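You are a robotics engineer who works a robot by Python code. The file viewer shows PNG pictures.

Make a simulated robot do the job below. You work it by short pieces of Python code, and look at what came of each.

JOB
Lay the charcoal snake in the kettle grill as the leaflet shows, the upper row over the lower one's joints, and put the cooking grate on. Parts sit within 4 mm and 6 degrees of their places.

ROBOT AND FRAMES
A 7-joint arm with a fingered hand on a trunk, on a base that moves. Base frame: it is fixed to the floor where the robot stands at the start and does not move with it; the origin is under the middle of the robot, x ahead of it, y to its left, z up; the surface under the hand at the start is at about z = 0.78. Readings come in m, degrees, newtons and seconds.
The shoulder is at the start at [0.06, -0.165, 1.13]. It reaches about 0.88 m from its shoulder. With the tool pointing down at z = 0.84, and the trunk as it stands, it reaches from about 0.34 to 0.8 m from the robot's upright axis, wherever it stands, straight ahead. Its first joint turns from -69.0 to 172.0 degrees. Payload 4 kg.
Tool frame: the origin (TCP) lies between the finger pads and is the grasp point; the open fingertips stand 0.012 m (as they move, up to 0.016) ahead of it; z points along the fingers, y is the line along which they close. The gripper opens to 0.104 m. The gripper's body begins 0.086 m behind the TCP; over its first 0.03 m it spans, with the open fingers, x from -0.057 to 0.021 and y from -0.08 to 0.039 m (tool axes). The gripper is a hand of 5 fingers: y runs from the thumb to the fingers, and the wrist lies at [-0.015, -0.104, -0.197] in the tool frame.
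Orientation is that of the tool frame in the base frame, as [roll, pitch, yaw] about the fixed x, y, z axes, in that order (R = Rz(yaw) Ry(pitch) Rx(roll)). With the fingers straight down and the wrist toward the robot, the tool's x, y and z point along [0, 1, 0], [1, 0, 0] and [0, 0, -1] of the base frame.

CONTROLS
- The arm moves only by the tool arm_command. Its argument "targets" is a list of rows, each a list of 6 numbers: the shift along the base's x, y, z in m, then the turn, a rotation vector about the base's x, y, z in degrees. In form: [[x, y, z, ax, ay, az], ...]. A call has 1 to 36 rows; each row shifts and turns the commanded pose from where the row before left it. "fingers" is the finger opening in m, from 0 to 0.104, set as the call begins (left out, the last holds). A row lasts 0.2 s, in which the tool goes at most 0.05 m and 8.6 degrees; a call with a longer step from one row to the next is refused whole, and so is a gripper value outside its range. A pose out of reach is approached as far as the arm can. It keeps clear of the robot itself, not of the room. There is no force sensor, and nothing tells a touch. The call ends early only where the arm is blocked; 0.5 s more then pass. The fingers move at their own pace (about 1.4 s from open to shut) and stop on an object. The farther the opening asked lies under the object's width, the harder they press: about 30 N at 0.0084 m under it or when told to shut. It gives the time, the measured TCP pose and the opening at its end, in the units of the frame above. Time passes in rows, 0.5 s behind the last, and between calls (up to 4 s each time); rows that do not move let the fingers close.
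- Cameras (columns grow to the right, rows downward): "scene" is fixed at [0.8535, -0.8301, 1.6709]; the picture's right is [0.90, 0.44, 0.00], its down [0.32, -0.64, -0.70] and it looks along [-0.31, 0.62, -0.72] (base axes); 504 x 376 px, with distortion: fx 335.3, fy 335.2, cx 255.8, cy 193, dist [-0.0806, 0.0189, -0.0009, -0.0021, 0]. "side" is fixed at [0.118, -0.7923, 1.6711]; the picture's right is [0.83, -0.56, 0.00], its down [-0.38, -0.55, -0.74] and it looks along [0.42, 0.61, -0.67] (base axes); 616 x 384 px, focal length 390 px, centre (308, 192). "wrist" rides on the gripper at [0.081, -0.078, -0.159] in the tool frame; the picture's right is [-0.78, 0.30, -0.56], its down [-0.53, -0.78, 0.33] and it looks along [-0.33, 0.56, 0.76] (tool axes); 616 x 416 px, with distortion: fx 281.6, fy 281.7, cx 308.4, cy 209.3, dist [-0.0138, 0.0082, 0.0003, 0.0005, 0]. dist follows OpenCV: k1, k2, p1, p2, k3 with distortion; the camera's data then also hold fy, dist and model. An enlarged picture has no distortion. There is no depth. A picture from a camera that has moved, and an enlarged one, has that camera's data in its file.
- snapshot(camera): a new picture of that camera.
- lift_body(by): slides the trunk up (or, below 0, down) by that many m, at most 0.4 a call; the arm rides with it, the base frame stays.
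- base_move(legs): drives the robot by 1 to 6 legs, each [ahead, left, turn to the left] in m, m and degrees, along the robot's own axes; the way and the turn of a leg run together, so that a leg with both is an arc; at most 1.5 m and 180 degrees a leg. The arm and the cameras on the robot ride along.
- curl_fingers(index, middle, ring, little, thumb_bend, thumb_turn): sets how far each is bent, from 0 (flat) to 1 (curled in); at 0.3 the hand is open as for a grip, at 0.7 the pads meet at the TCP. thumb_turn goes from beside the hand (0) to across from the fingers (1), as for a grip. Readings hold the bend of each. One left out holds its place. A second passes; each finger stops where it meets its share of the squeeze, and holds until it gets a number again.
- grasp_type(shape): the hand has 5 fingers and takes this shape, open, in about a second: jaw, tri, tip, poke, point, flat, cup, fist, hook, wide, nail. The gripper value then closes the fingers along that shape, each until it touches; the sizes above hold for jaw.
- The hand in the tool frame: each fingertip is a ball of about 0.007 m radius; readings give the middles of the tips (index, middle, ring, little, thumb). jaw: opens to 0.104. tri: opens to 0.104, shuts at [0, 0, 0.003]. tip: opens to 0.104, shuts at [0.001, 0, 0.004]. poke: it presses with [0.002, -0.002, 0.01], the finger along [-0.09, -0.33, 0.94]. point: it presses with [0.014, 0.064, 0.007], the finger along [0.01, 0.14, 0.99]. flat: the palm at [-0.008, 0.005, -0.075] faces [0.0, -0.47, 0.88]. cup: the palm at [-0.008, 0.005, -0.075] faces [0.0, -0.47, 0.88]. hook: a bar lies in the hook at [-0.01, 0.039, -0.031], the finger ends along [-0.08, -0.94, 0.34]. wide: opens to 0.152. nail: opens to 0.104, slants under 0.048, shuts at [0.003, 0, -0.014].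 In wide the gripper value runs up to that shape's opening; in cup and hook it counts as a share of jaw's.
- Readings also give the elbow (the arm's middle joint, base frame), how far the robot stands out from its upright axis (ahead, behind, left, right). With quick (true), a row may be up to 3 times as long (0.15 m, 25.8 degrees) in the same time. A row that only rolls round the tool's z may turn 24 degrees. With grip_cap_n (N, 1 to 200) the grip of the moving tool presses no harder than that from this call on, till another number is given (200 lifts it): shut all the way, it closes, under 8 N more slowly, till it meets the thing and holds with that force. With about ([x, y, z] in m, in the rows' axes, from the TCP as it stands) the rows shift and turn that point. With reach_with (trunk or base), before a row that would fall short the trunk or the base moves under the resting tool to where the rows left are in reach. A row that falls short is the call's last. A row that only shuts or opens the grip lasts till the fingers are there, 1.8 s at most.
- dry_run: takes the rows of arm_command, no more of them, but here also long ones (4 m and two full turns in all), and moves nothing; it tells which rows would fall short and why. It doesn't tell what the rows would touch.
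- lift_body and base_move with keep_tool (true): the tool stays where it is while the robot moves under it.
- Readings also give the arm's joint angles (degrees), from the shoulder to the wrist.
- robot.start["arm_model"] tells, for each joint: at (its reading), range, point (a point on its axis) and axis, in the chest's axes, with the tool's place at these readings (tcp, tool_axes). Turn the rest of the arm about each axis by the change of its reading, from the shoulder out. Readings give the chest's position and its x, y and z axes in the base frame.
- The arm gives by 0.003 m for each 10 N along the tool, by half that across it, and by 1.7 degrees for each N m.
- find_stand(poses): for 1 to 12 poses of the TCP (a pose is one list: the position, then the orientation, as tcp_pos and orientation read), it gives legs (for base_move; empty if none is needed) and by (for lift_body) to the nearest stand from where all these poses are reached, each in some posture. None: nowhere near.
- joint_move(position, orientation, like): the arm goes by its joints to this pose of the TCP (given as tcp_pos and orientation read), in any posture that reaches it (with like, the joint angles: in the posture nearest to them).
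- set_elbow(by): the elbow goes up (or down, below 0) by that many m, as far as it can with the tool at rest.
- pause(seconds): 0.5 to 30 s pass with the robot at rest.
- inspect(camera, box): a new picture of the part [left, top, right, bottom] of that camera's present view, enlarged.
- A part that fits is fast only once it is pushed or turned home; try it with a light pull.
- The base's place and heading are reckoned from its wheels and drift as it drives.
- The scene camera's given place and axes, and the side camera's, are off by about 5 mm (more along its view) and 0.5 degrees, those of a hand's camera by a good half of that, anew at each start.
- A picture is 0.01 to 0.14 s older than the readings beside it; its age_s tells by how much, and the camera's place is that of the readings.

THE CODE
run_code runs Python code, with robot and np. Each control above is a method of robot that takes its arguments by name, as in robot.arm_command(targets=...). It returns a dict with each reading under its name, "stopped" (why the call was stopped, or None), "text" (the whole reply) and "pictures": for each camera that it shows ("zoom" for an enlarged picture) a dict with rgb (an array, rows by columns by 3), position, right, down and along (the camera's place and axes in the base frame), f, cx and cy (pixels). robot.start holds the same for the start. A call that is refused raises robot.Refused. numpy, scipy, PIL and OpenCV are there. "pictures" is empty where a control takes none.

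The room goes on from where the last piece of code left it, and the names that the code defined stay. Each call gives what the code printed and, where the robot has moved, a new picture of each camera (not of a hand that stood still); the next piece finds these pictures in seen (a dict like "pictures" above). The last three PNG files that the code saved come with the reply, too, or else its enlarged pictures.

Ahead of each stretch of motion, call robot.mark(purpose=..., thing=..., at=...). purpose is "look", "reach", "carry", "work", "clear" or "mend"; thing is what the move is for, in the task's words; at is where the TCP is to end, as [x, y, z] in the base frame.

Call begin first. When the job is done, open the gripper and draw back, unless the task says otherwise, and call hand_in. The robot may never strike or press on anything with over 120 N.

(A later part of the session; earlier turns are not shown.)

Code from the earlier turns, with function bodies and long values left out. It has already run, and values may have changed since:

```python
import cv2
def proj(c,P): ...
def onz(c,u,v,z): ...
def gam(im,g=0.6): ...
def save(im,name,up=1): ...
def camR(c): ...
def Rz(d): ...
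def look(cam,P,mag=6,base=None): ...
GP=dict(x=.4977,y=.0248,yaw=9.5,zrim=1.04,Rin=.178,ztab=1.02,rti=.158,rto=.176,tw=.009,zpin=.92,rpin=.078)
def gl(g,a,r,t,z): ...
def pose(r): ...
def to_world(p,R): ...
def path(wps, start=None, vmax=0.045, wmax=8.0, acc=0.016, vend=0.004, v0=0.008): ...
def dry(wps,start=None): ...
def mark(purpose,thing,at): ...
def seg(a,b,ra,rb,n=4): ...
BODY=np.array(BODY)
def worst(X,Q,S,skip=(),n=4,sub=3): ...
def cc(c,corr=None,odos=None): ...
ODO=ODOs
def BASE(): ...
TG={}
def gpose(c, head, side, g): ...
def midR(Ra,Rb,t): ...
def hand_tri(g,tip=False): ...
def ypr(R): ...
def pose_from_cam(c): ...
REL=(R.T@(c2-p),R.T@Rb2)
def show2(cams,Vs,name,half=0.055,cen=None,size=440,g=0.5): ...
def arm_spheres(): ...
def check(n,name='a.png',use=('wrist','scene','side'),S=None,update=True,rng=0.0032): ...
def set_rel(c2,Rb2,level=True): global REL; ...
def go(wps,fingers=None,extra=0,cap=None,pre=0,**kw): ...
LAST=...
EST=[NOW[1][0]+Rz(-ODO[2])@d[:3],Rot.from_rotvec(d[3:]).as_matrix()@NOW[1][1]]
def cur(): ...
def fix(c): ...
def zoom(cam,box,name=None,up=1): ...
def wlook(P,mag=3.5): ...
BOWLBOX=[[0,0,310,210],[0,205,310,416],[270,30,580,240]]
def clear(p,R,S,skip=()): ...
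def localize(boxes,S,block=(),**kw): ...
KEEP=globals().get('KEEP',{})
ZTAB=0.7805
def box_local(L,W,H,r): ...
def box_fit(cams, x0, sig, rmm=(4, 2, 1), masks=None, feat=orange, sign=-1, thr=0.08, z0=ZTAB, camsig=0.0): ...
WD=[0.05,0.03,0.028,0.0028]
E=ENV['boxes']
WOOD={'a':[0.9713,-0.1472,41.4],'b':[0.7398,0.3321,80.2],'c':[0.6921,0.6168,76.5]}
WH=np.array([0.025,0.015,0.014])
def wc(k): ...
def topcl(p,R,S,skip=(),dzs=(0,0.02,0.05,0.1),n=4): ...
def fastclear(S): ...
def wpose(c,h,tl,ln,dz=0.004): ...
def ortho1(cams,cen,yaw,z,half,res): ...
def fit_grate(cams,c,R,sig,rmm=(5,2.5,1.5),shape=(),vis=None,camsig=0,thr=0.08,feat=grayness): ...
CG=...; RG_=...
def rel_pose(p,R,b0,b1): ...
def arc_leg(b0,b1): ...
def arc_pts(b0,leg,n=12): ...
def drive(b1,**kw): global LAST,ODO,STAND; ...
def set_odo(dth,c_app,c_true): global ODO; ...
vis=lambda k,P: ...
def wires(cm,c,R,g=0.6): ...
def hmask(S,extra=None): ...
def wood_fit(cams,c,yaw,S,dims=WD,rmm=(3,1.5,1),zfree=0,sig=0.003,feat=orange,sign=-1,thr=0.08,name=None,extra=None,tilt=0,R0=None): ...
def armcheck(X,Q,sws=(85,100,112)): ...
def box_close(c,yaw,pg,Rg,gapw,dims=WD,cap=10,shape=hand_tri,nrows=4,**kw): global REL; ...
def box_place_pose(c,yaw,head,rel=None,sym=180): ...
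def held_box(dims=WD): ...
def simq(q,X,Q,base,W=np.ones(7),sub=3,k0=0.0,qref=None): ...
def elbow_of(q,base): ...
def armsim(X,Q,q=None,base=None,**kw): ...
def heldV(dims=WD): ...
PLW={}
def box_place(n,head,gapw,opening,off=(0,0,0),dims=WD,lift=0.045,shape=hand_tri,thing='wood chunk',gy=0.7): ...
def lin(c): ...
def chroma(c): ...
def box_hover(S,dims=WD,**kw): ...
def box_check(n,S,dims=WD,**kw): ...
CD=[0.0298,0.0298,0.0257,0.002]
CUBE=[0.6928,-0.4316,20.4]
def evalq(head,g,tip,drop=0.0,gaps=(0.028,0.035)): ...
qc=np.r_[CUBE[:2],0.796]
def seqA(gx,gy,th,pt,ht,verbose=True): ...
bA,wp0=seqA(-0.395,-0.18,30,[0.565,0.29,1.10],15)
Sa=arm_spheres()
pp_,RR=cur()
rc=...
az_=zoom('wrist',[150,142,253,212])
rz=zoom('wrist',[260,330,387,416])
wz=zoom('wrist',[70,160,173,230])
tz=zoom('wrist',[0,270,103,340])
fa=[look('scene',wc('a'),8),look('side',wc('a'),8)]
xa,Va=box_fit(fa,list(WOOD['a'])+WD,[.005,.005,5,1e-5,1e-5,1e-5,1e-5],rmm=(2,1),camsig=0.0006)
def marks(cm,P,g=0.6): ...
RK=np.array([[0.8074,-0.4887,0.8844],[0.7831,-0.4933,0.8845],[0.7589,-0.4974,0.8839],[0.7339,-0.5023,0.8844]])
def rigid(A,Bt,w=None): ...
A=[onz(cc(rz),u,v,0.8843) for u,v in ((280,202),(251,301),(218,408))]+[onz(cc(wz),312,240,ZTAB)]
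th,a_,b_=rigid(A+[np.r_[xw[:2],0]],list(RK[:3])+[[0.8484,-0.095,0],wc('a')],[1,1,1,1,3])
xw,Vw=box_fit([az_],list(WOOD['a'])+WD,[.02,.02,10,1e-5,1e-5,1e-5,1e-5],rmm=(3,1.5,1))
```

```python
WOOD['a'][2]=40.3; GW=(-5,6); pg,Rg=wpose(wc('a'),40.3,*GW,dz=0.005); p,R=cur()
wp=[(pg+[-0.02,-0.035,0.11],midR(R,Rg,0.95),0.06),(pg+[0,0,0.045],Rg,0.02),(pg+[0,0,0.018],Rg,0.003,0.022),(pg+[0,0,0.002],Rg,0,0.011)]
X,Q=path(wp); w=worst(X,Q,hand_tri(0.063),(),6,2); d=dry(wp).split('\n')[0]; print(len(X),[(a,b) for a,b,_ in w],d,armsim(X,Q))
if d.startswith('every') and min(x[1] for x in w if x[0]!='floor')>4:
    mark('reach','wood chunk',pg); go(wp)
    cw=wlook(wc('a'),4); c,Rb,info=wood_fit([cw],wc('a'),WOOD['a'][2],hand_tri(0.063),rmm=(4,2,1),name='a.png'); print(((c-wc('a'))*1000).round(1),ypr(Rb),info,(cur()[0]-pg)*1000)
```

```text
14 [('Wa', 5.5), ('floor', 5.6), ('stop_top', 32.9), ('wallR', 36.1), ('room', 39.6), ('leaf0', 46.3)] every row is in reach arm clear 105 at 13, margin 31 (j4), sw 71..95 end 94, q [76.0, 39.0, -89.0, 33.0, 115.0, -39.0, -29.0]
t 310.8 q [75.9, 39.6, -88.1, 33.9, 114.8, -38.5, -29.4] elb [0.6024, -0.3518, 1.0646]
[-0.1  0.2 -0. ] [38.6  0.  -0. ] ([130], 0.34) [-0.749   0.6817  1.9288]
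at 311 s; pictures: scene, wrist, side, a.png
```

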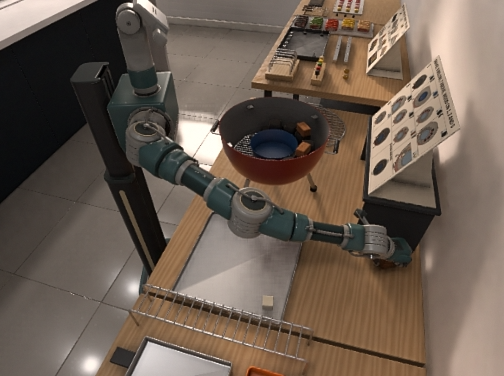

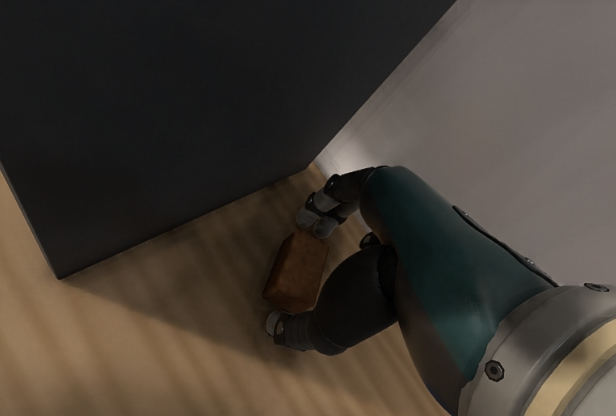

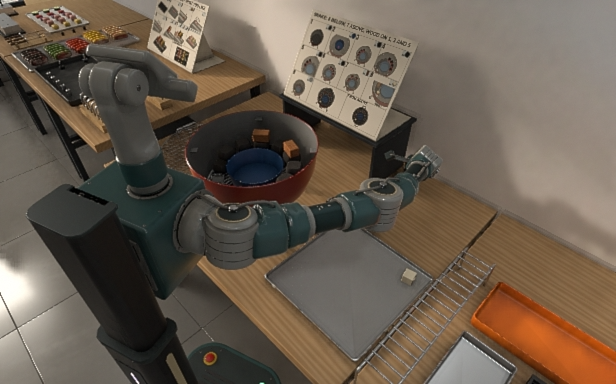

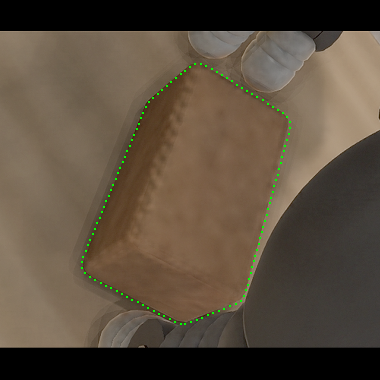

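```python
pg,Rg=wpose(c,39.3,*GW,dz=0.0045); box_close(c,ypr(Rb)[0],pg,Rg,0.05); E.pop('Wa'); E.pop('W1')
tg=TG['W1']; pp,Rp=box_place_pose(tg['c']+Rz(tg['az'])@[0,0.0005,0],tg['az']+90,20.4); p,R=cur()
wp=[(p+[0,-0.003,0.045],R,0.025,0.025),(np.array([0.84,-0.205,0.98]),midR(R,Rp,0.1),0.08),(np.array([0.69,-0.09,1.115]),midR(R,Rp,0.35),0.10),(pp+[0.02,-0.015,0.105],midR(R,Rp,0.95),0.05),(pp+[0,0,0.035],Rp,0.003,0.025),(pp+[0,0,0.016],Rp,0,0.009)]
X,Q=path(wp); w=worst(X,Q,hand_tri(0.05),('floor',),5,2); w2=worst(X,Q,held_box(),('floor',),4,2); d=dry(wp+[(pp,Rp)]).split('\n')[0]; s_=armsim(X,Q); print(len(X),[(a,b) for a,b,_ in w],[(a,b) for a,b,_ in w2],d,s_)
if 0.042<LAST['finger_gap']<0.053 and d.startswith('every') and min(x[1] for x in w+w2)>12 and int(s_.split()[2])>20:
    mark('carry','wood chunk',pp); go(wp); print(LAST['finger_gap'])
    p,R=cur(); c=p+R@REL[0]; cams=[wlook(c,4),look('scene',c,8),look('side',c,8)]; show2(cams,[heldV()],'b.png',0.045,c,380)
```

```text
gap 0.0449 moved [-0.7 -0.5 -0. ] dyaw -1.6 ([102], 0.25) tips [[-29.0, -2.0, 0.0], [30.0, 9.0, 7.0], [31.0, -6.0, 5.0]]
26 [('U1', 25.0), ('U2', 29.2), ('stop_top', 30.3), ('wallR', 36.9), ('tab', 37.0)] [('U1', 15.7), ('U2', 19.3), ('pan', 30.8), ('bowl', 40.4)] every row is in reach arm clear 103 at 0, margin 24 (j4), sw 87..114 end 114, q [116.0, 7.0, -99.0, 114.0, 70.0, -88.0, 117.0]
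t 317.7 q [116.2, 6.3, -99.6, 113.6, 70.2, -87.2, 117.2] elb [0.5428, -0.1724, 1.2783]
0.0439
at 318 s; pictures: scene, wrist, side, a.png, b.png
```

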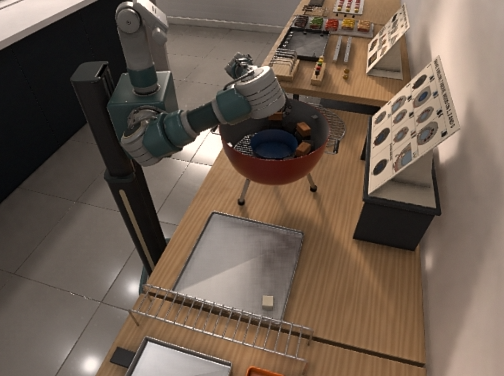

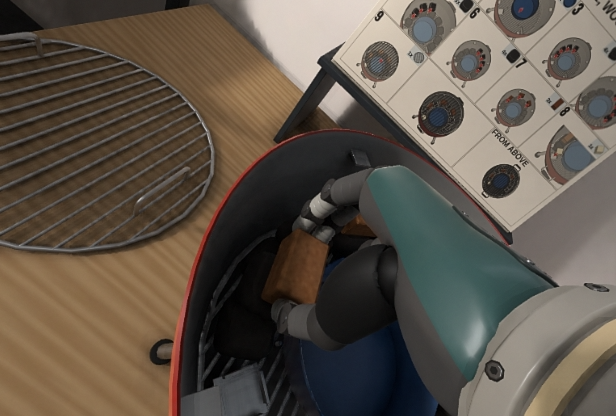

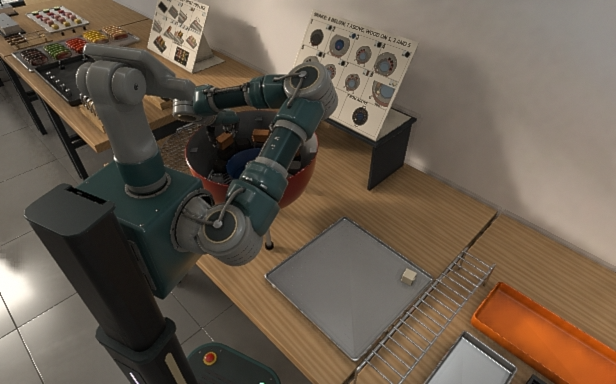

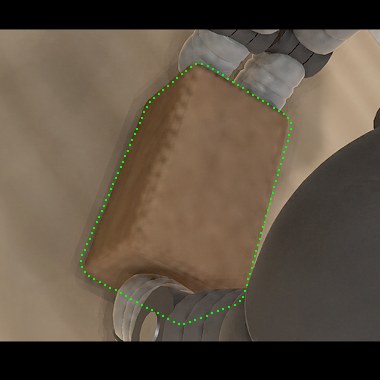

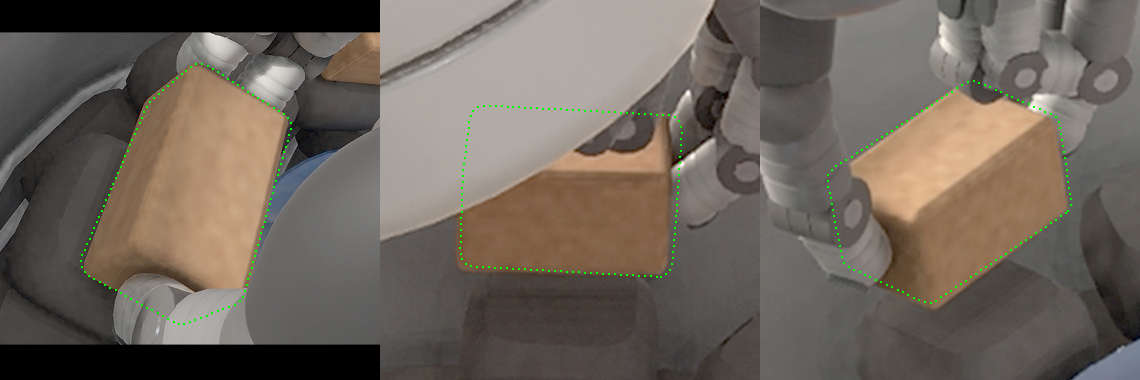

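```python
gz=[zoom('wrist',[0,20,231,176]),zoom('wrist',[0,110,231,266])]; KEEP['W1g']=gz+[zoom('wrist',[110,150,213,220]),zoom('wrist',[0,10,103,80])]
ca,Ra,_=fit_grate(gz,CG,RG_,(.02,.02,.0003,.02,.02,3),rmm=(5,2.5,1.5)); print((ca-CG)*1000,ypr(Ra)-ypr(RG_))
box_hover(hand_tri(0.047))
for k in gz: fix(k)
ca,Ra,_=fit_grate(gz,CG,RG_,(.02,.02,.0003,.02,.02,3),rmm=(5,2.5,1.5)); print((ca-CG)*1000,ypr(Ra)-ypr(RG_))
```

```text
grate [0.4928 0.4542 0.782 ] [ 9.5  0.  -0.1] {} n [188, 165] med mm 0.08 
[ 3.4527  1.8044 -1.2705] [-0.1  0.   0. ]
loc [-0.9 -1.7  0.6] [-0.05 -0.09 -0.02] sd [0.6 0.3 0.7] {'rim': (112, 0.17)}
held: shift [ 0.   0.1 -0.3] dypr [ 0.9  0.  -2.2] ([110, 17, 64], 0.21) gap 0.0439
grate [0.4925 0.4524 0.7822] [ 9.5  0.  -0.1] {} n [188, 165] med mm 0.08 
[ 3.2014 -0.043  -1.0706] [-0.1  0.   0. ]
at 318 s; pictures: a.png
```

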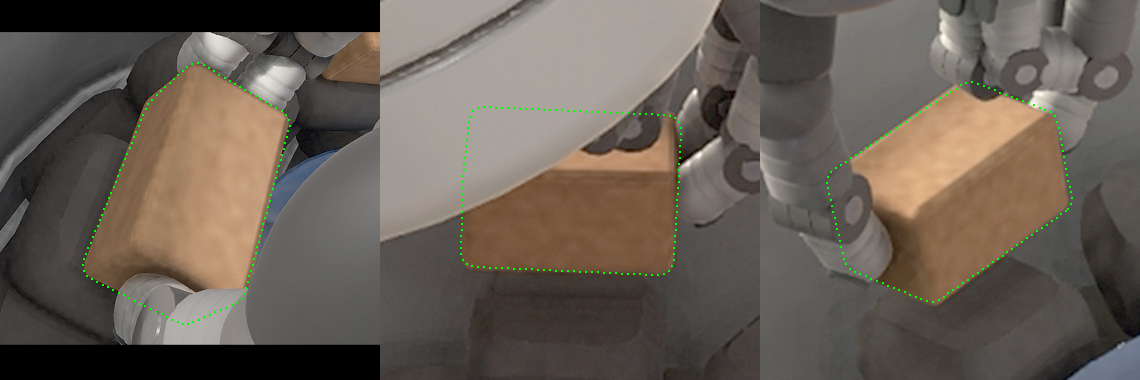

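```python
box_place('W1',20.4,0.047,0.058,off=(0,0.0005,0))
```

```text
final [('U2', 13), ('U1', 14), ('W3', 35), ('tab', 35)]
loc [-0.9 -1.9 -0. ] [ 0.02 -0.02 -0.02] sd [0.5 0.2 0.5] {'rim': (114, 0.13)}
held: shift [ 0.3 -0.1  0.2] dypr [ 0.8 -0.1 -3.1] ([109, 13, 74], 0.18) gap 0.044
down: off [-0.6 -2.   0.2]
nudged
POSE DIFFERS [ 2.8  2.7 -1.4] [ 0.2 -0.1 -0.2]
large error [ 2.8  2.7 -1.4] 0.2713411278197663 clock: 322.5
tcp_pos: [0.4553, 0.1488, 1.0395]
orientation: [173.9, -5.1, 113.0]
finger_gap: 0.0577
shape: tri
bend: [0.48, 0.48, 0.95, 0.96, 0.48, 1.0]
fingertips: [[0.0091, 0.0358, 0.0038], [-0.0092, 0.0361, 0.0045], [-0.0251, -0.0066, -0.0561], [-0.0351, -0.0083, -0.0616], [0.0001, -0.0372, 0.003]]
joint angles: [118.3, 7.0, -97.3, 112.4, 73.0, -88.7, 115.5]
elbow: [0.5394, -0.1803, 1.2903]
joints allow a turn about the tool's z of: [80.0, -250.0]
trunk travel left (down, up): [-0.624, 0.286]
robot x, y, heading: [0.1346, -0.1996, 30.1]
stands out: [0.514, 0.24, 0.24, 0.252]
chest position: [0.1385, -0.1986, 1.1297]
chest axes: [[0.864, 0.5035, -0.0025], [-0.5035, 0.864, 0.0008], [0.0025, 0.0006, 1.0]]
loc [-2.1 -2.7 -0.3] [-0.   -0.01 -0.02] sd [0.5 0.3 0.7] {'rim': (77, 0.11)}
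RESULT W1 radial -1.0 tangential 0.5 z 0.2 yaw 0.4 tilt [-0.2 -0.7] ([146, 75, 148], 0.16)
at 323 s; pictures: scene, wrist, side, a.png
```

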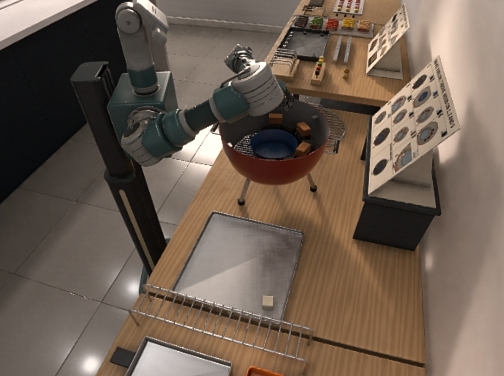

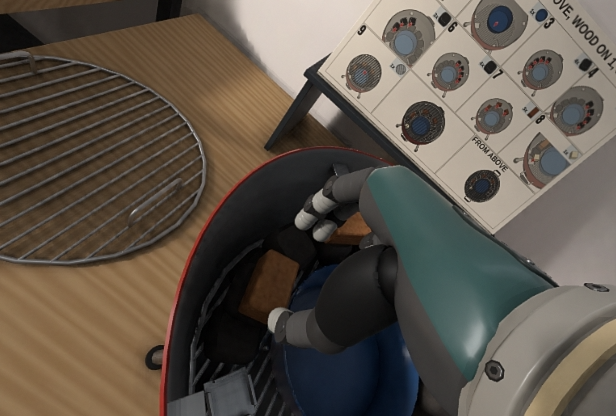

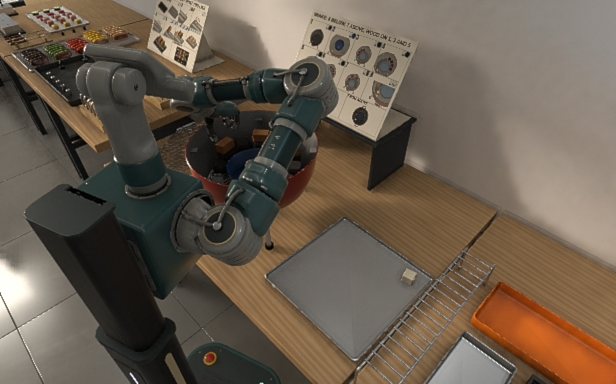

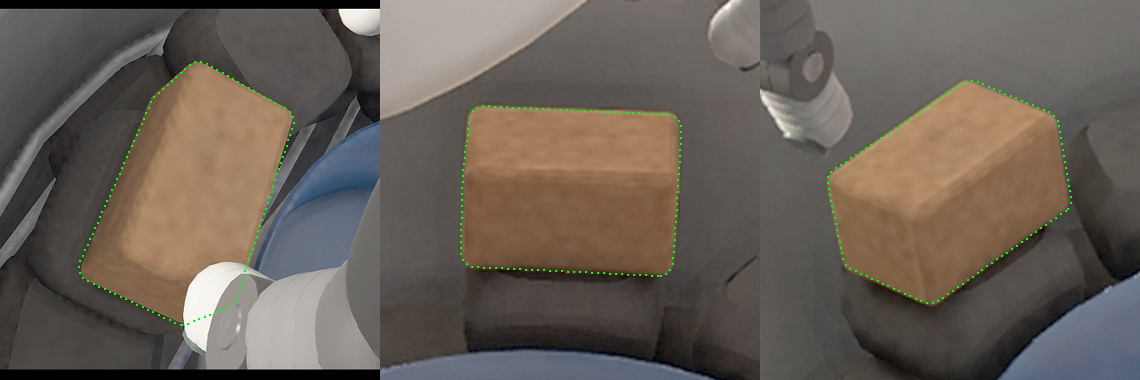

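```python
def absorb(dth=0.0,n=4):
    # make the readings agree with the localised hand pose
    p,R=cur(); ps=[pose_from_cam(robot.snapshot(camera='wrist')['pictures']['wrist'])[0] for _ in range(1)]+[pose(LAST)[0]]; pr=np.mean(ps,0); pw=to_world(pr,R)[0]; print('residual',((p-pw)*1000).round(1))
    set_odo(dth,pw,p); Z=Rz(-ODO[2]); EST[0]=Z@(p-[ODO[0],ODO[1],0]); EST[1]=Z@Rz(dth*0.7)@R
absorb(0.15); localize(BOWLBOX,hand_tri(0.058),[box_local(*WD)@Rz(PLW['W1'][1]).T+PLW['W1'][0]],tray=False)
check('U1','a.png',S=hand_tri(0.058),update=False)
p,R=cur(); print(topcl(p,R,hand_tri(0.104),dzs=(0,)))
mark('reach','lighter cube',qc); LAST=robot.grasp_type(shape='tip'); print(LAST['text'])
```

```text
residual [-2.2 -2.7 -0.3]
ODO [-0.0006 -0.0034 -0.5088]
loc [-0.2 -0.1  0. ] [-0.   -0.01 -0.01] sd [0.5 0.3 0.7] {'rim': (77, 0.12)}
RESULT U1 radial -0.4 tangential 1.2 z -0.0 yaw 0.1 (0.37, 0.57, [22, 56, 33, 36, 38, 35])
[('tab', 29), ('W1', 34), ('bowl', 36), ('W3', 46)]
clock: 323.4
tcp_pos: [0.4554, 0.1489, 1.0395]
orientation: [173.9, -5.1, 113.0]
finger_gap: 0.0909
shape: tip
bend: [0.32, 0.9, 0.95, 0.96, 0.34, 0.97]
fingertips: [[-0.0004, 0.0584, 0.0021], [-0.009, -0.0046, -0.0433], [-0.0251, -0.0066, -0.0561], [-0.0351, -0.0083, -0.0616], [0.0002, -0.0584, 0.002]]
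joint angles: [118.4, 7.0, -97.3, 112.4, 73.0, -88.7, 115.5]
elbow: [0.5403, -0.1789, 1.2897]
trunk travel left (down, up): [-0.624, 0.286]
robot x, y, heading: [0.1346, -0.1996, 30.1]
stands out: [0.519, 0.24, 0.24, 0.252]
chest position: [0.1384, -0.1986, 1.1297]
chest axes: [[0.864, 0.5035, -0.0024], [-0.5035, 0.864, 0.0008], [0.0025, 0.0006, 1.0]]
at 323 s; pictures: scene, wrist, side, a.png
```

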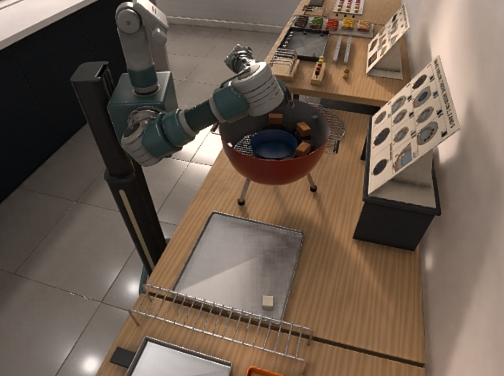

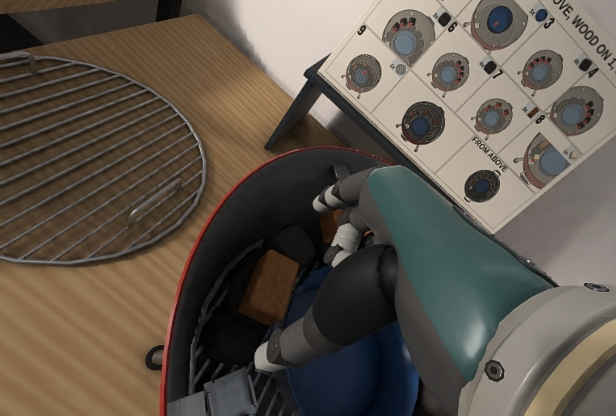

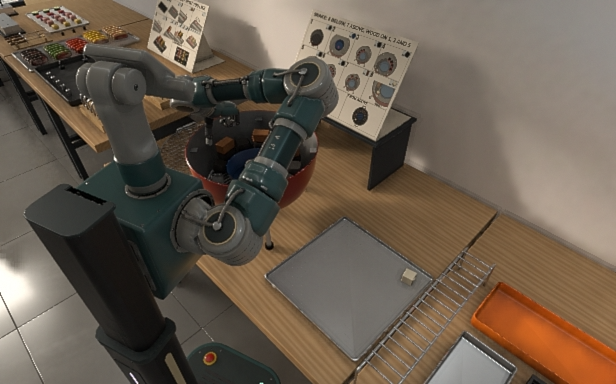

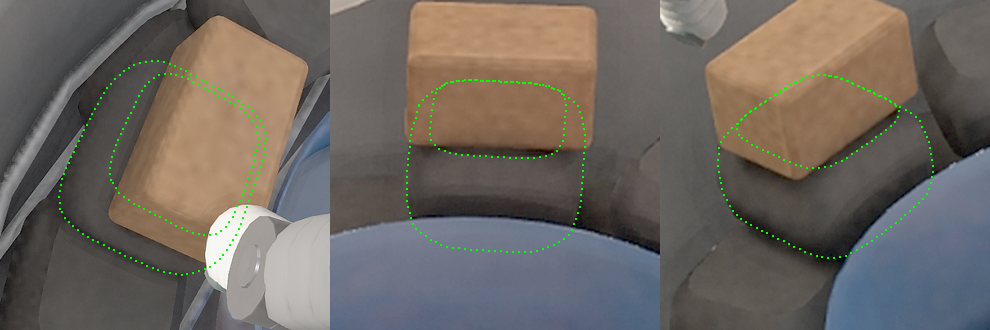

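```python
def hand_tip(g):
    y=g/2+0.007; f=(0.104-g)/0.104; S=[]; ip=(0.001,-0.0514+0.0175*f,-0.0196+0.005*f); mc=(0.004,-0.042+0.004*f,-0.05)
    S+=seg((0,-y,0.003),ip,0.0078,0.009,6)+seg(ip,mc,0.009,0.011)+seg(mc,(0.002,-0.028,-0.085),0.011,0.017)
    dip=(0.002,0.053-0.026*f,-0.012); pip=(0.007,0.045-0.006*f,-0.038)
    S+=seg((0.0,y,0.0035),dip,0.007,0.008,4)+seg(dip,pip,0.008,0.0095)+seg(pip,(0.011,0.02,-0.079),0.0095,0.011)
    S+=seg((-0.011,0.025,-0.077),(-0.011,0.036,-0.033),0.011,0.0095)+seg((-0.011,0.036,-0.033),(-0.010,0.008,-0.028),0.0095,0.008)+seg((-0.010,0.008,-0.028),(-0.009,-0.0046,-0.0433),0.008,0.007)
    S+=seg((-0.03,0.022,-0.078),(-0.030,0.024,-0.035),0.011,0.0095)+seg((-0.030,0.024,-0.035),(-0.028,0.0,-0.036),0.0095,0.008)+seg((-0.028,0.0,-0.036),(-0.0257,-0.0068,-0.055),0.008,0.007)
    S+=seg((-0.047,0.017,-0.08),(-0.045,0.0134,-0.0435),0.01,0.0085)+seg((-0.045,0.0134,-0.0435),(-0.04,-0.004,-0.045),0.0085,0.0075)
    return np.vstack([S,BODY])
def evalq(head,g,drop=0.0,gaps=(0.027,0.034)):
    p,R=gpose(TG['Q']['c']+[0,0,drop],head,1,g); s=''
    for gap in gaps:
        cl={}
        for dz in (0,0.004,0.01,0.02,0.035,0.06):
            for k,v in clear(p+[0,0,dz],R,hand_tip(gap)).items(): cl[k]=min(cl.get(k,9),v)
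        s+=' | '+' '.join('%s %.1f'%(k,v*1000) for k,v in sorted(cl.items(),key=lambda x:x[1])[:4])
    print(g,drop,[((Rz(head).T@(p+R@t-TG['Q']['c']-[0,0,drop]))*1000).round(0)[1:].tolist() for t in ([0,-0.0205,0.003],[0,0.0205,0.0035])],s)
for g in ([0.007,0.007,3,6,0],[0.007,0.007,0,8,0],[0.008,0.007,0,6,0],[0.009,0.007,0,6,0],[0.006,0.007,0,8,0],[0.007,0.008,0,6,0],[0.006,0.007,0,6,8]):
    for drop in (0.001,0.003): evalq(60.4,g,drop)
p,R=cur(); Sx=hand_tip(0.103); cams=[look('side',p+[0,0,0.02],6),wlook(p+R@[0,0.02,-0.02],3)]
def spheres(cm,S,g=0.6):
    p,R=cur(); k=cc(cm); im=gam(cm['rgb'],g).copy(); P=p+S[:,:3]@R.T; d=((P-k['position'])@camR(k))[:,2]
    for (u,v),r,dd in zip(proj(k,P),S[:,3],d):
        if dd>0.04 and r<0.02: cv2.circle(im,(int(u),int(v)),int(r*k['f']/dd),(0,255,0),1)
    return im
save(np.hstack([spheres(k,Sx[:-len(BODY)])[:384] for k in cams]),'a.png')
```

```text
[0.007, 0.007, 3, 6, 0] 0.001 [[7.0, 5.0], [7.0, 9.0]]  | L1 1.9 holder 3.0 tab 7.9 pan 10.4 | L1 0.1 holder 3.6 tab 7.9 pan 10.4
[0.007, 0.007, 3, 6, 0] 0.003 [[7.0, 5.0], [7.0, 9.0]]  | L1 3.2 holder 5.0 tab 8.1 pan 11.8 | L1 0.7 holder 5.5 tab 8.1 pan 11.8
[0.007, 0.007, 0, 8, 0] 0.001 [[7.0, 4.0], [7.0, 9.0]]  | holder 2.3 L1 2.5 pan 8.1 floor 12.2 | L1 0.5 holder 2.8 pan 8.1 floor 11.7
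[0.007, 0.007, 0, 8, 0] 0.003 [[7.0, 4.0], [7.0, 9.0]]  | L1 3.8 holder 4.3 pan 9.6 tab 12.7 | L1 1.1 holder 4.7 pan 9.6 tab 12.7
[0.008, 0.007, 0, 6, 0] 0.001 [[8.0, 5.0], [8.0, 9.0]]  | L1 2.2 holder 3.0 pan 8.6 tab 11.2 | L1 0.4 holder 3.6 pan 8.6 tab 11.2
[0.008, 0.007, 0, 6, 0] 0.003 [[8.0, 5.0], [8.0, 9.0]]  | L1 3.5 holder 5.0 pan 10.0 tab 11.4 | L1 1.2 holder 5.5 pan 10.0 tab 11.4
[0.009, 0.007, 0, 6, 0] 0.001 [[9.0, 5.0], [9.0, 9.0]]  | L1 2.6 holder 3.0 pan 9.4 tab 10.2 | L1 0.8 holder 3.6 pan 9.4 tab 10.2
[0.009, 0.007, 0, 6, 0] 0.003 [[9.0, 5.0], [9.0, 9.0]]  | L1 3.8 holder 5.0 tab 10.4 pan 10.7 | L1 1.6 holder 5.5 tab 10.4 pan 10.7
[0.006, 0.007, 0, 8, 0] 0.001 [[6.0, 4.0], [6.0, 9.0]]  | L1 2.2 holder 2.3 pan 7.4 floor 12.2 | L1 0.1 holder 2.8 pan 7.4 floor 11.7
[0.006, 0.007, 0, 8, 0] 0.003 [[6.0, 4.0], [6.0, 9.0]]  | L1 3.4 holder 4.3 pan 8.9 W1 12.8 | L1 0.7 holder 4.7 pan 8.9 W1 12.8
[0.007, 0.008, 0, 6, 0] 0.001 [[7.0, 6.0], [7.0, 10.0]]  | L1 2.5 holder 4.0 pan 8.6 tab 12.3 | L1 0.5 holder 4.5 pan 8.6 tab 12.3
[0.007, 0.008, 0, 6, 0] 0.003 [[7.0, 6.0], [7.0, 10.0]]  | L1 3.8 holder 6.0 pan 10.1 W1 12.3 | L1 1.1 holder 6.4 pan 10.1 W1 12.3
[0.006, 0.007, 0, 6, 8] 0.001 [[3.0, 5.0], [9.0, 9.0]]  | holder 3.0 L1 3.0 pan 7.8 W1 11.2 | L1 1.3 holder 3.5 pan 7.8 W1 11.2
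[0.006, 0.007, 0, 6, 8] 0.003 [[3.0, 5.0], [9.0, 9.0]]  | L1 4.2 holder 5.0 pan 9.2 W1 11.2 | L1 1.9 holder 5.4 pan 9.2 W1 11.2
at 325 s; pictures: a.png
```

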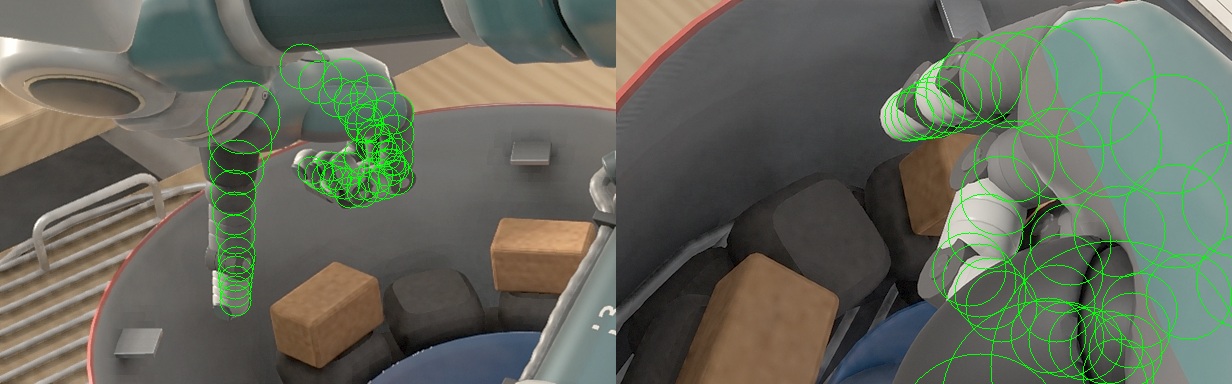

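```python
GQ=[0.0075,0.0065,0,6,0]; pq,Rq=gpose(qc,CUBE[2],1,GQ); p,R=cur()
wp=[(np.array([0.49,0.115,1.10]),R,0.05),(np.array([0.71,-0.11,1.09]),midR(R,Rq,0.6),0.12),(pq+[0.012,0.04,0.14],Rq,0.06),(pq+[0,0,0.045],Rq,0.02),(pq+[0,0,0.018],Rq,0.003,0.022),(pq+[0,0,0.001],Rq,0,0.011)]
X,Q=path(wp); w=worst(X,Q,hand_tip(0.044),(),6,2); w0=worst(X[:8],Q[:8],hand_tip(0.1),(),2,2); d=dry(wp).split('\n')[0]; s_=armsim(X,Q); print(len(X),[(a,b) for a,b,_ in w],w0,d,s_)
if d.startswith('every') and min(x[1] for x in w if x[0]!='floor')>4 and w0[0][1]>15 and int(s_.split()[2])>20 and int(s_.split()[6])>6:
    mark('reach','lighter cube',pq); go(wp,fingers=0.044)
    cw=wlook(qc,5); c,Rb,info=wood_fit([cw],qc,CUBE[2],hand_tip(0.044),CD,rmm=(4,2,1),name='a.png',feat=chroma,thr=0.05); print(((c-qc)*1000).round(1),ypr(Rb),info,(cur()[0]-pq)*1000,LAST['fingertips'])
```

```text
23 [('cube', 6.1), ('floor', 8.7), ('rim1', 13.9), ('W1', 23.1), ('rack', 24.9), ('bowl', 34.2)] [('tab', 30.0, np.float64(0.0)), ('W1', 33.1, np.float64(0.0))] every row is in reach arm clear 66 at 22, margin 16 (j4), sw 80..115 end 92, q [112.0, 117.0, -129.0, 118.0, 55.0, -37.0, 25.0]
t 332.8 q [110.4, 116.5, -127.5, 118.7, 54.6, -37.7, 26.2] elb [0.3206, -0.6424, 1.0644]
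[ 0.8 -1.   0. ] [20.5 -0.  -0. ] ([72], 0.1) [-1.6546  0.4155  1.2376] [[0.0002, 0.0291, 0.004], [-0.0092, -0.0038, -0.0473], [-0.0251, -0.0066, -0.0561], [-0.0357, -0.0094, -0.0617], [0.0, -0.0301, 0.0031]]
at 333 s; pictures: scene, wrist, side, a.png
```

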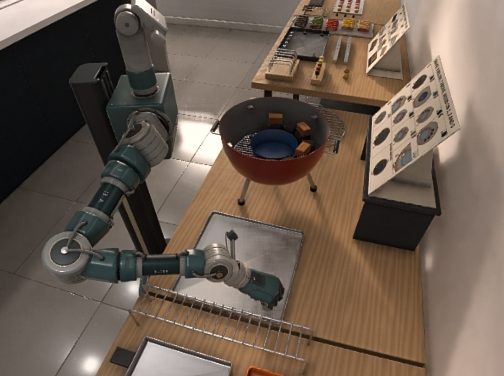

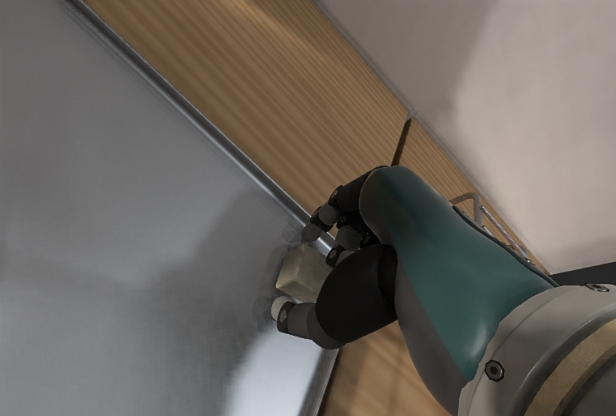

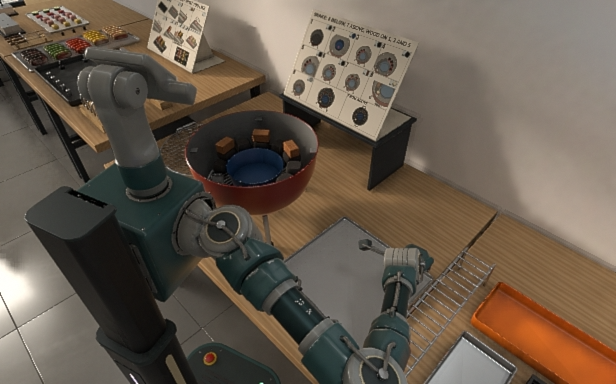

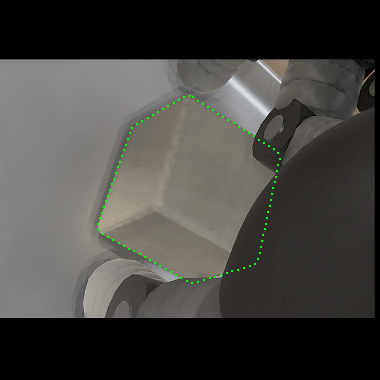

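```python
pq,Rq=gpose(c,20.5,1,[0.007,0.006,0,6,0]); box_close(c,20.5,pq,Rq,0.028,CD,cap=10,shape=hand_tip,feat=chroma,thr=0.05); E.pop('cube')
tg=TG['Q']; OFFQ=np.array([0,0.0005,0.0015]); ph,Rh=box_place_pose(tg['c']+Rz(tg['az'])@OFFQ,tg['az'],60.4,sym=90); p,R=cur()
wp=[(p+[0.003,0.005,0.05],R,0.025,0.02),(p+[0.015,0.05,0.15],R,0.06),(np.array([0.69,-0.08,1.10]),midR(R,Rh,0.35),0.12),(np.array([0.43,0.09,1.09]),midR(R,Rh,0.95),0.06),(ph+[0.004,-0.002,0.075],Rh,0.025),(ph+[0,0,0.035],Rh,0.003,0.02),(ph+[0,0,0.018],Rh,0,0.009)]
X,Q=path(wp); w=worst(X,Q,hand_tip(0.028),('floor',),6,2); w2=worst(X,Q,held_box(CD),('floor',),4,2); d=dry(wp+[(ph,Rh)]).split('\n')[0]; s_=armsim(X,Q); print(len(X),[(a,b) for a,b,_ in w],[(a,b) for a,b,_ in w2],d,s_); print(topcl(ph,Rh,hand_tip(0.027)))
```

```text
gap 0.0261 moved [-0.5  0.6  0. ] dyaw 0.9 ([59], 0.06) tips [[-20.0, 7.0, 4.0], [20.0, 7.0, 7.0], [-7.0, -3.0, 60.0]]
27 [('L1', 11.4), ('W1', 11.4), ('tab', 16.5), ('rim1', 17.9), ('holder', 20.5), ('pan', 22.4)] [('L1', 7.0), ('holder', 11.5), ('pan', 17.1), ('rim2', 22.6)] every row is in reach arm clear 54 at 26, margin 12 (j4), sw 79..112 end 111, q [112.0, 14.0, -102.0, 131.0, 57.0, -72.0, 98.0]
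[('L1', 1), ('holder', 3), ('pan', 7), ('W1', 11)]
at 334 s; pictures: scene, wrist, side, a.png
```

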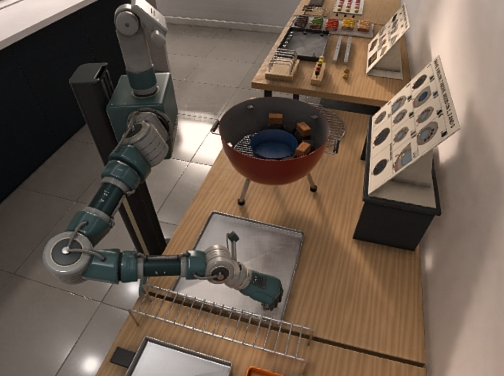

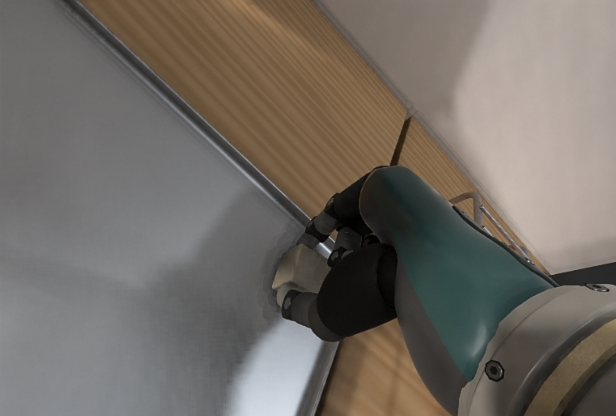

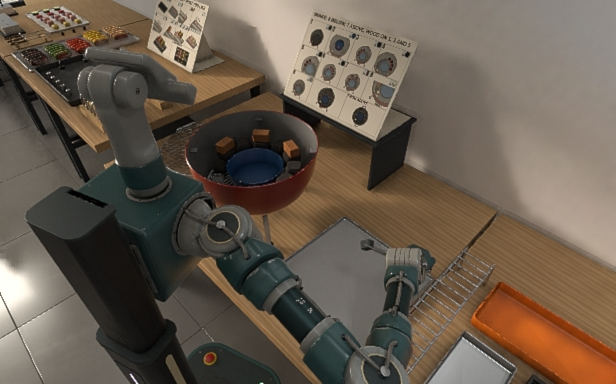

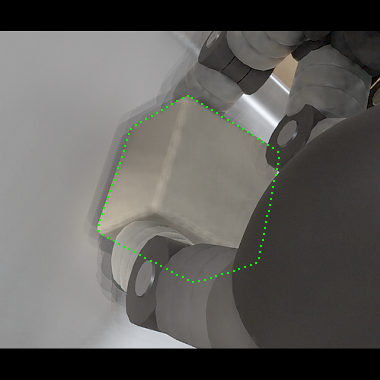

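```python
mark('carry','lighter cube',ph); go(wp); print(LAST['finger_gap'])
p,R=cur(); c=p+R@REL[0]; hc=gl(GP,140,0.116,0,0.9245)
def holderV():
    out=[]
    for k in range(4): out.append((np.array([(a,b,z) for a in (0.01675,0.01875) for b in (-0.012,0.012) for z in (0,)])@Rz(150.36+90*k).T)+hc)
    return out
if LAST['finger_gap']>0.02:
    localize(BOWLBOX,hand_tip(0.027),[heldV(CD)],tray=False,rmm=(4,2,1,0.8)); p,R=cur(); c=p+R@REL[0]
    cams=[wlook((c+hc)/2,4),look('scene',c,8),look('side',c,8)]; show2(cams,[heldV(CD)]+holderV(),'a.png',0.045,(c+hc)/2,520,0.5)
```

```text
t 340.4 q [112.0, 12.9, -103.2, 131.6, 55.9, -72.4, 100.0] elb [0.5686, -0.2033, 1.2488]
0.0246
loc [0.4 0.5 0.9] [-0.01  0.04  0.01] sd [0.5 0.6 0.4] {'rim': (112, 0.23)}
at 340 s; pictures: scene, wrist, side, a.png
```

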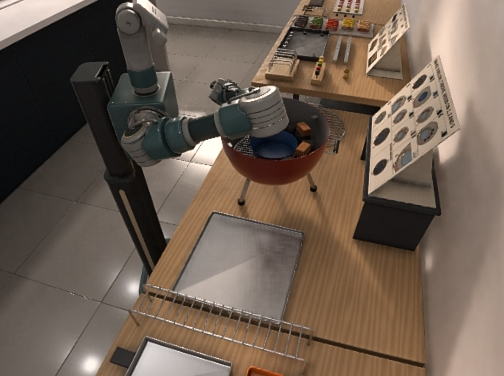

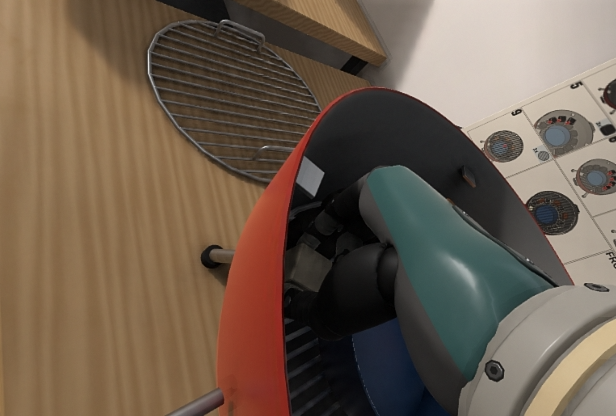

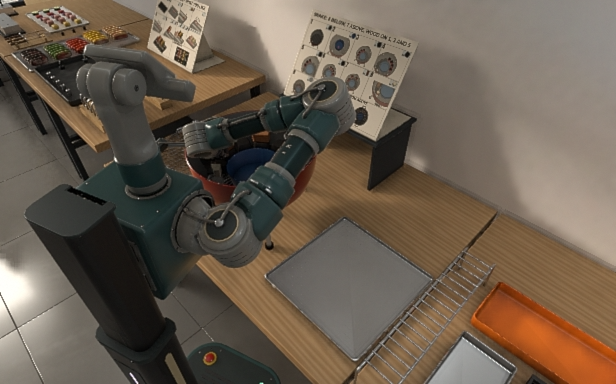

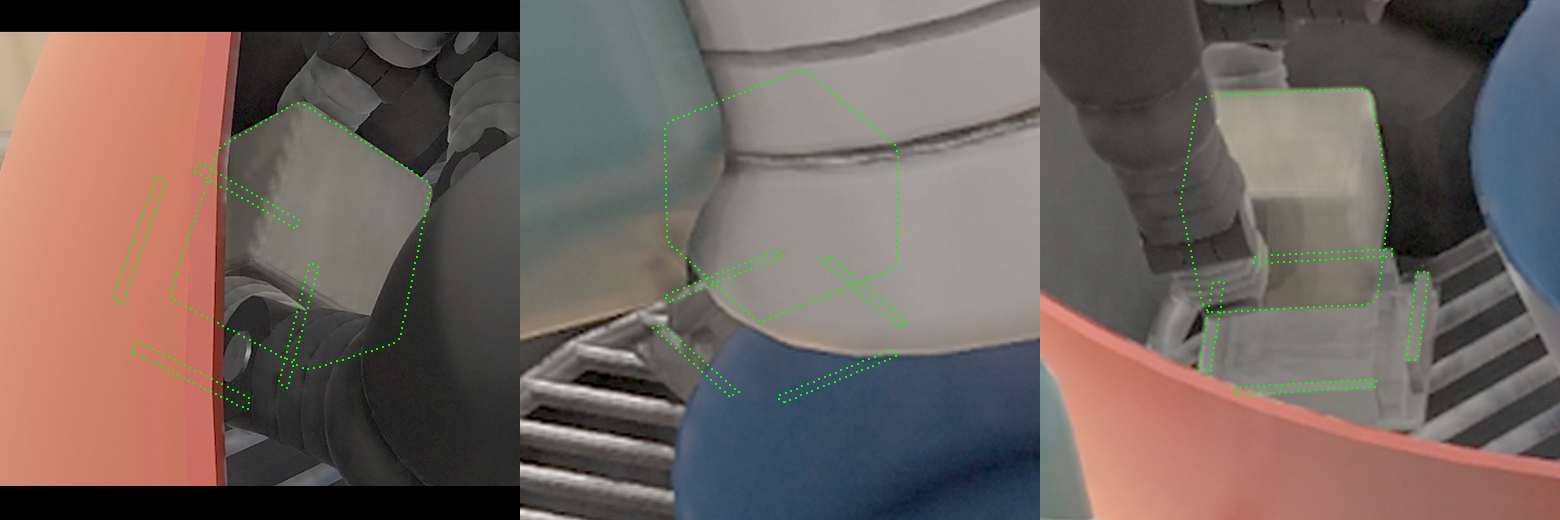

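```python
Sx=np.vstack([hand_tip(0.026),arm_spheres()]); p,R=cur(); c=p+R@REL[0]; Rb=R@REL[1]; cams=[wlook(c,5),look('side',c,8)]
for ft_,th_ in ((chroma,0.04),(lin,0.1)):
    c2,Rb2,info=wood_fit(cams,c,0,Sx,CD,R0=Rb,zfree=0.001,tilt=5,feat=ft_,thr=th_,rmm=(2,1,0.8),name='a.png'); print(((c2-c)*1000).round(1),(ypr(Rb2)-ypr(Rb)).round(1),info,'off',(Rz(150.36).T@(c2-TG['Q']['c'])*1000).round(1))
im=gam(ortho1([cams[1]],hc[:2],150.36,0.9245,0.035,0.0001),0.5).copy(); n=im.shape[0]
for s in (-1,1):
    for w_ in (0.01675,0.01875):
        a=int(n/2+s*w_/0.0001); b0_,b1_=int(n/2-0.012/0.0001),int(n/2+0.012/0.0001); im[a,b0_:b1_:4]=(0,255,0); im[b0_:b1_:4,a]=(0,255,0)
save(im,'b.png'); ft=np.array(LAST['fingertips']); print([(Rb.T@(p+R@ft[j]-c)*1000).round(1).tolist() for j in (4,0)])
```

```text
[-0.1  0.2  0.2] [-1.3 -0.6  1.6] ([19, 74], 0.04) off [ 1.  -0.9 21.6]
[-0.1  0.1  0.3] [-1.1 -0.4  1. ] ([15, 49], 0.04) off [ 0.9 -0.9 21.7]
[[-19.5, 6.8, 4.0], [20.2, 6.2, 7.2]]
at 340 s; pictures: a.png, b.png
```

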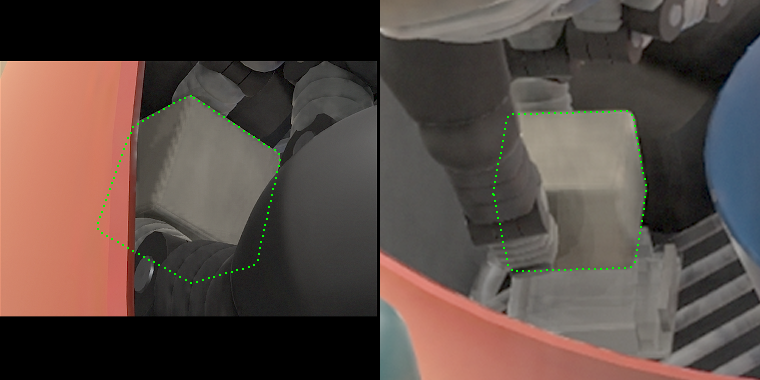

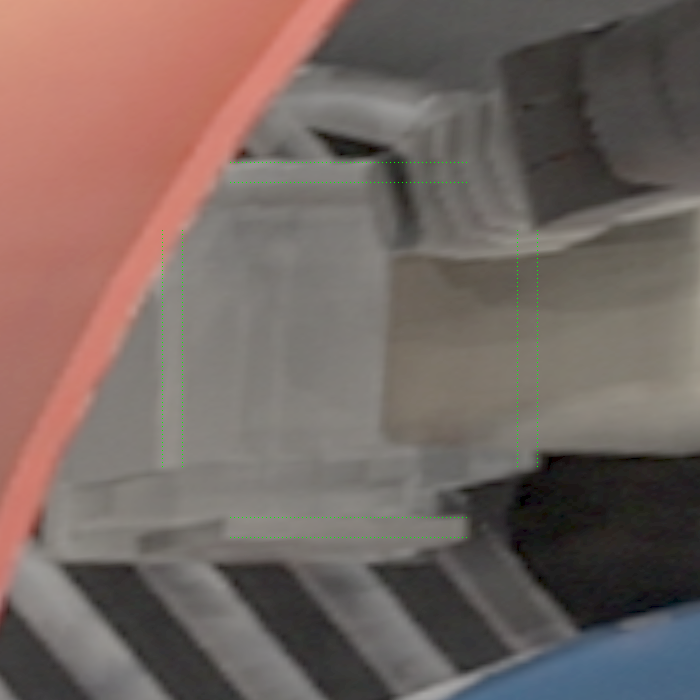

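```python
set_rel(c2,Rz(ypr(Rb)[0]-0.9)); OFFQ=np.array([0.0001,0.0006,0.0026]); ph,Rh=box_place_pose(tg['c']+Rz(tg['az'])@OFFQ,tg['az'],60.4,sym=90); print(topcl(ph,Rh,hand_tip(0.025)))
go([(ph+[0,0,0.009],Rh,0.002,0.007),(ph,Rh,0,0.004)],vend=0.002)
Sx=np.vstack([hand_tip(0.026),arm_spheres()]); p,R=cur(); c=p+R@REL[0]; Rb=R@REL[1]; cams=[wlook(c,5),look('side',c,8)]
show2(cams,[heldV(CD)]+holderV(),'a.png',0.04,c,600,0.5); print(LAST['finger_gap'],(Rz(150.36).T@(c-TG['Q']['c'])*1000).round(1))
```

```text
[('L1', 2), ('holder', 3), ('pan', 8), ('W1', 12)]
0.0246 [-0.   0.6  2.6]
at 342 s; pictures: scene, wrist, side, a.png
```

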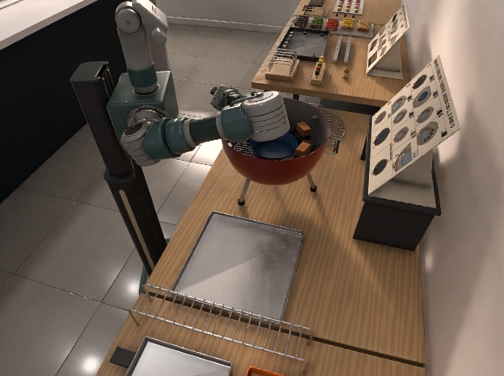

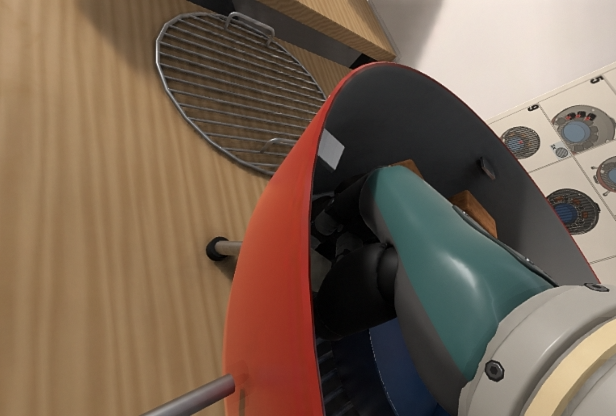

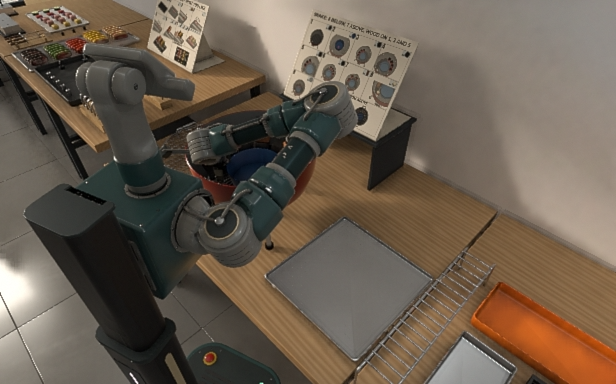

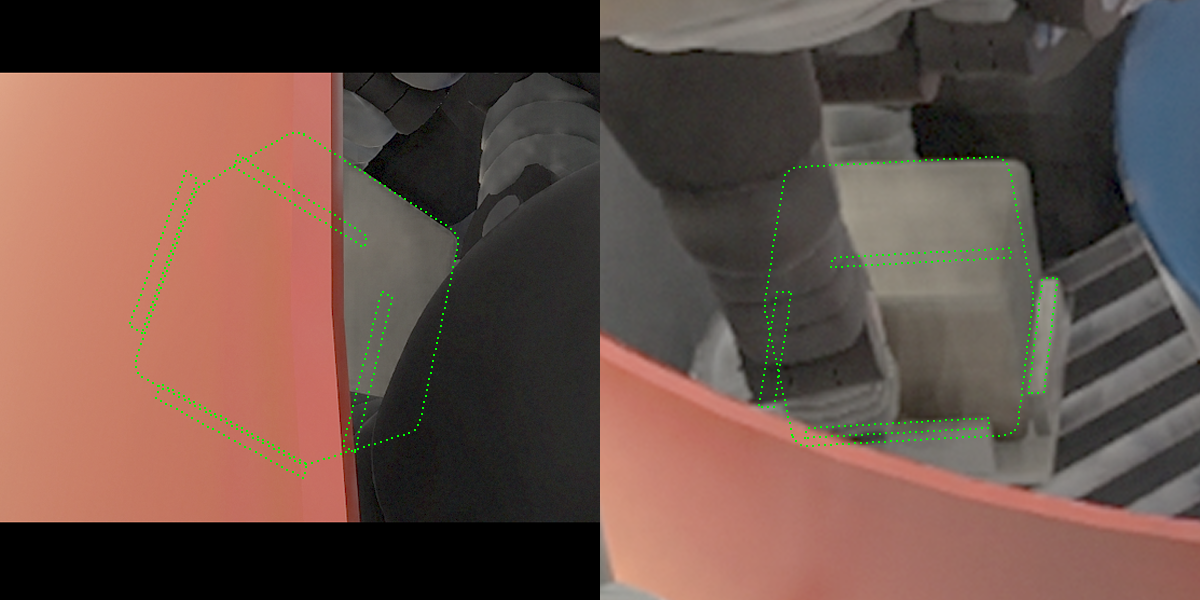

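```python
c2,Rb2,info=wood_fit(cams[1:],c,0,Sx,CD,R0=Rb,zfree=0.0003,tilt=0.5,feat=chroma,thr=0.04,rmm=(3,2,1)); e=Rz(150.36).T@(c2-TG['Q']['c']); print((e*1000).round(1),ypr(Rb2),info)
er=float(np.clip(-e[0],0,0.0018))*0.8; p,R=cur(); EST[0]=EST[0]+Rz(-ODO[2])@(Rz(150.36)@[e[0],0,0]); p,R=cur(); p1=p+Rz(150.36)@[er,0,0]
go([(p1,R)]); mark('clear','lighter cube',p1+[0,0,0.07])
wp=[(p1+[0,0,0.012]+Rz(150.36)@[0,0.0006,0],R,0.004,0.007),(p1+[0.002,-0.003,0.07],R)]; X,Q=path(wp); print(worst(X,Q,hand_tip(0.033),n=3))
go(wp,fingers=0.034,pre=2)
localize(BOWLBOX,hand_tip(0.034),tray=False); PLW['Q']=(TG['Q']['c'],150.4); box_check('Q',hand_tip(0.034),CD,feat=chroma,thr=0.04)
```

```text
[-0.3 -0.1  2.6] [53.3  0.   0.1] ([27], 0.42)
[('L1', 0.1, np.float64(0.0)), ('holder', 3.8, np.float64(0.0)), ('pan', 7.5, np.float64(0.0))]
loc [ 0.9 -0.7 -2. ] [-0.06  0.06  0.  ] sd [0.3 0.3 0.4] {'bar': (8, 0.05), 'rim': (112, 0.19)}
RESULT Q radial -1.6 tangential -0.7 z -0.5 yaw -0.3 tilt [ 0.9 -5.4] ([103, 53], 0.27)
at 345 s; pictures: scene, wrist, side, a.png
```

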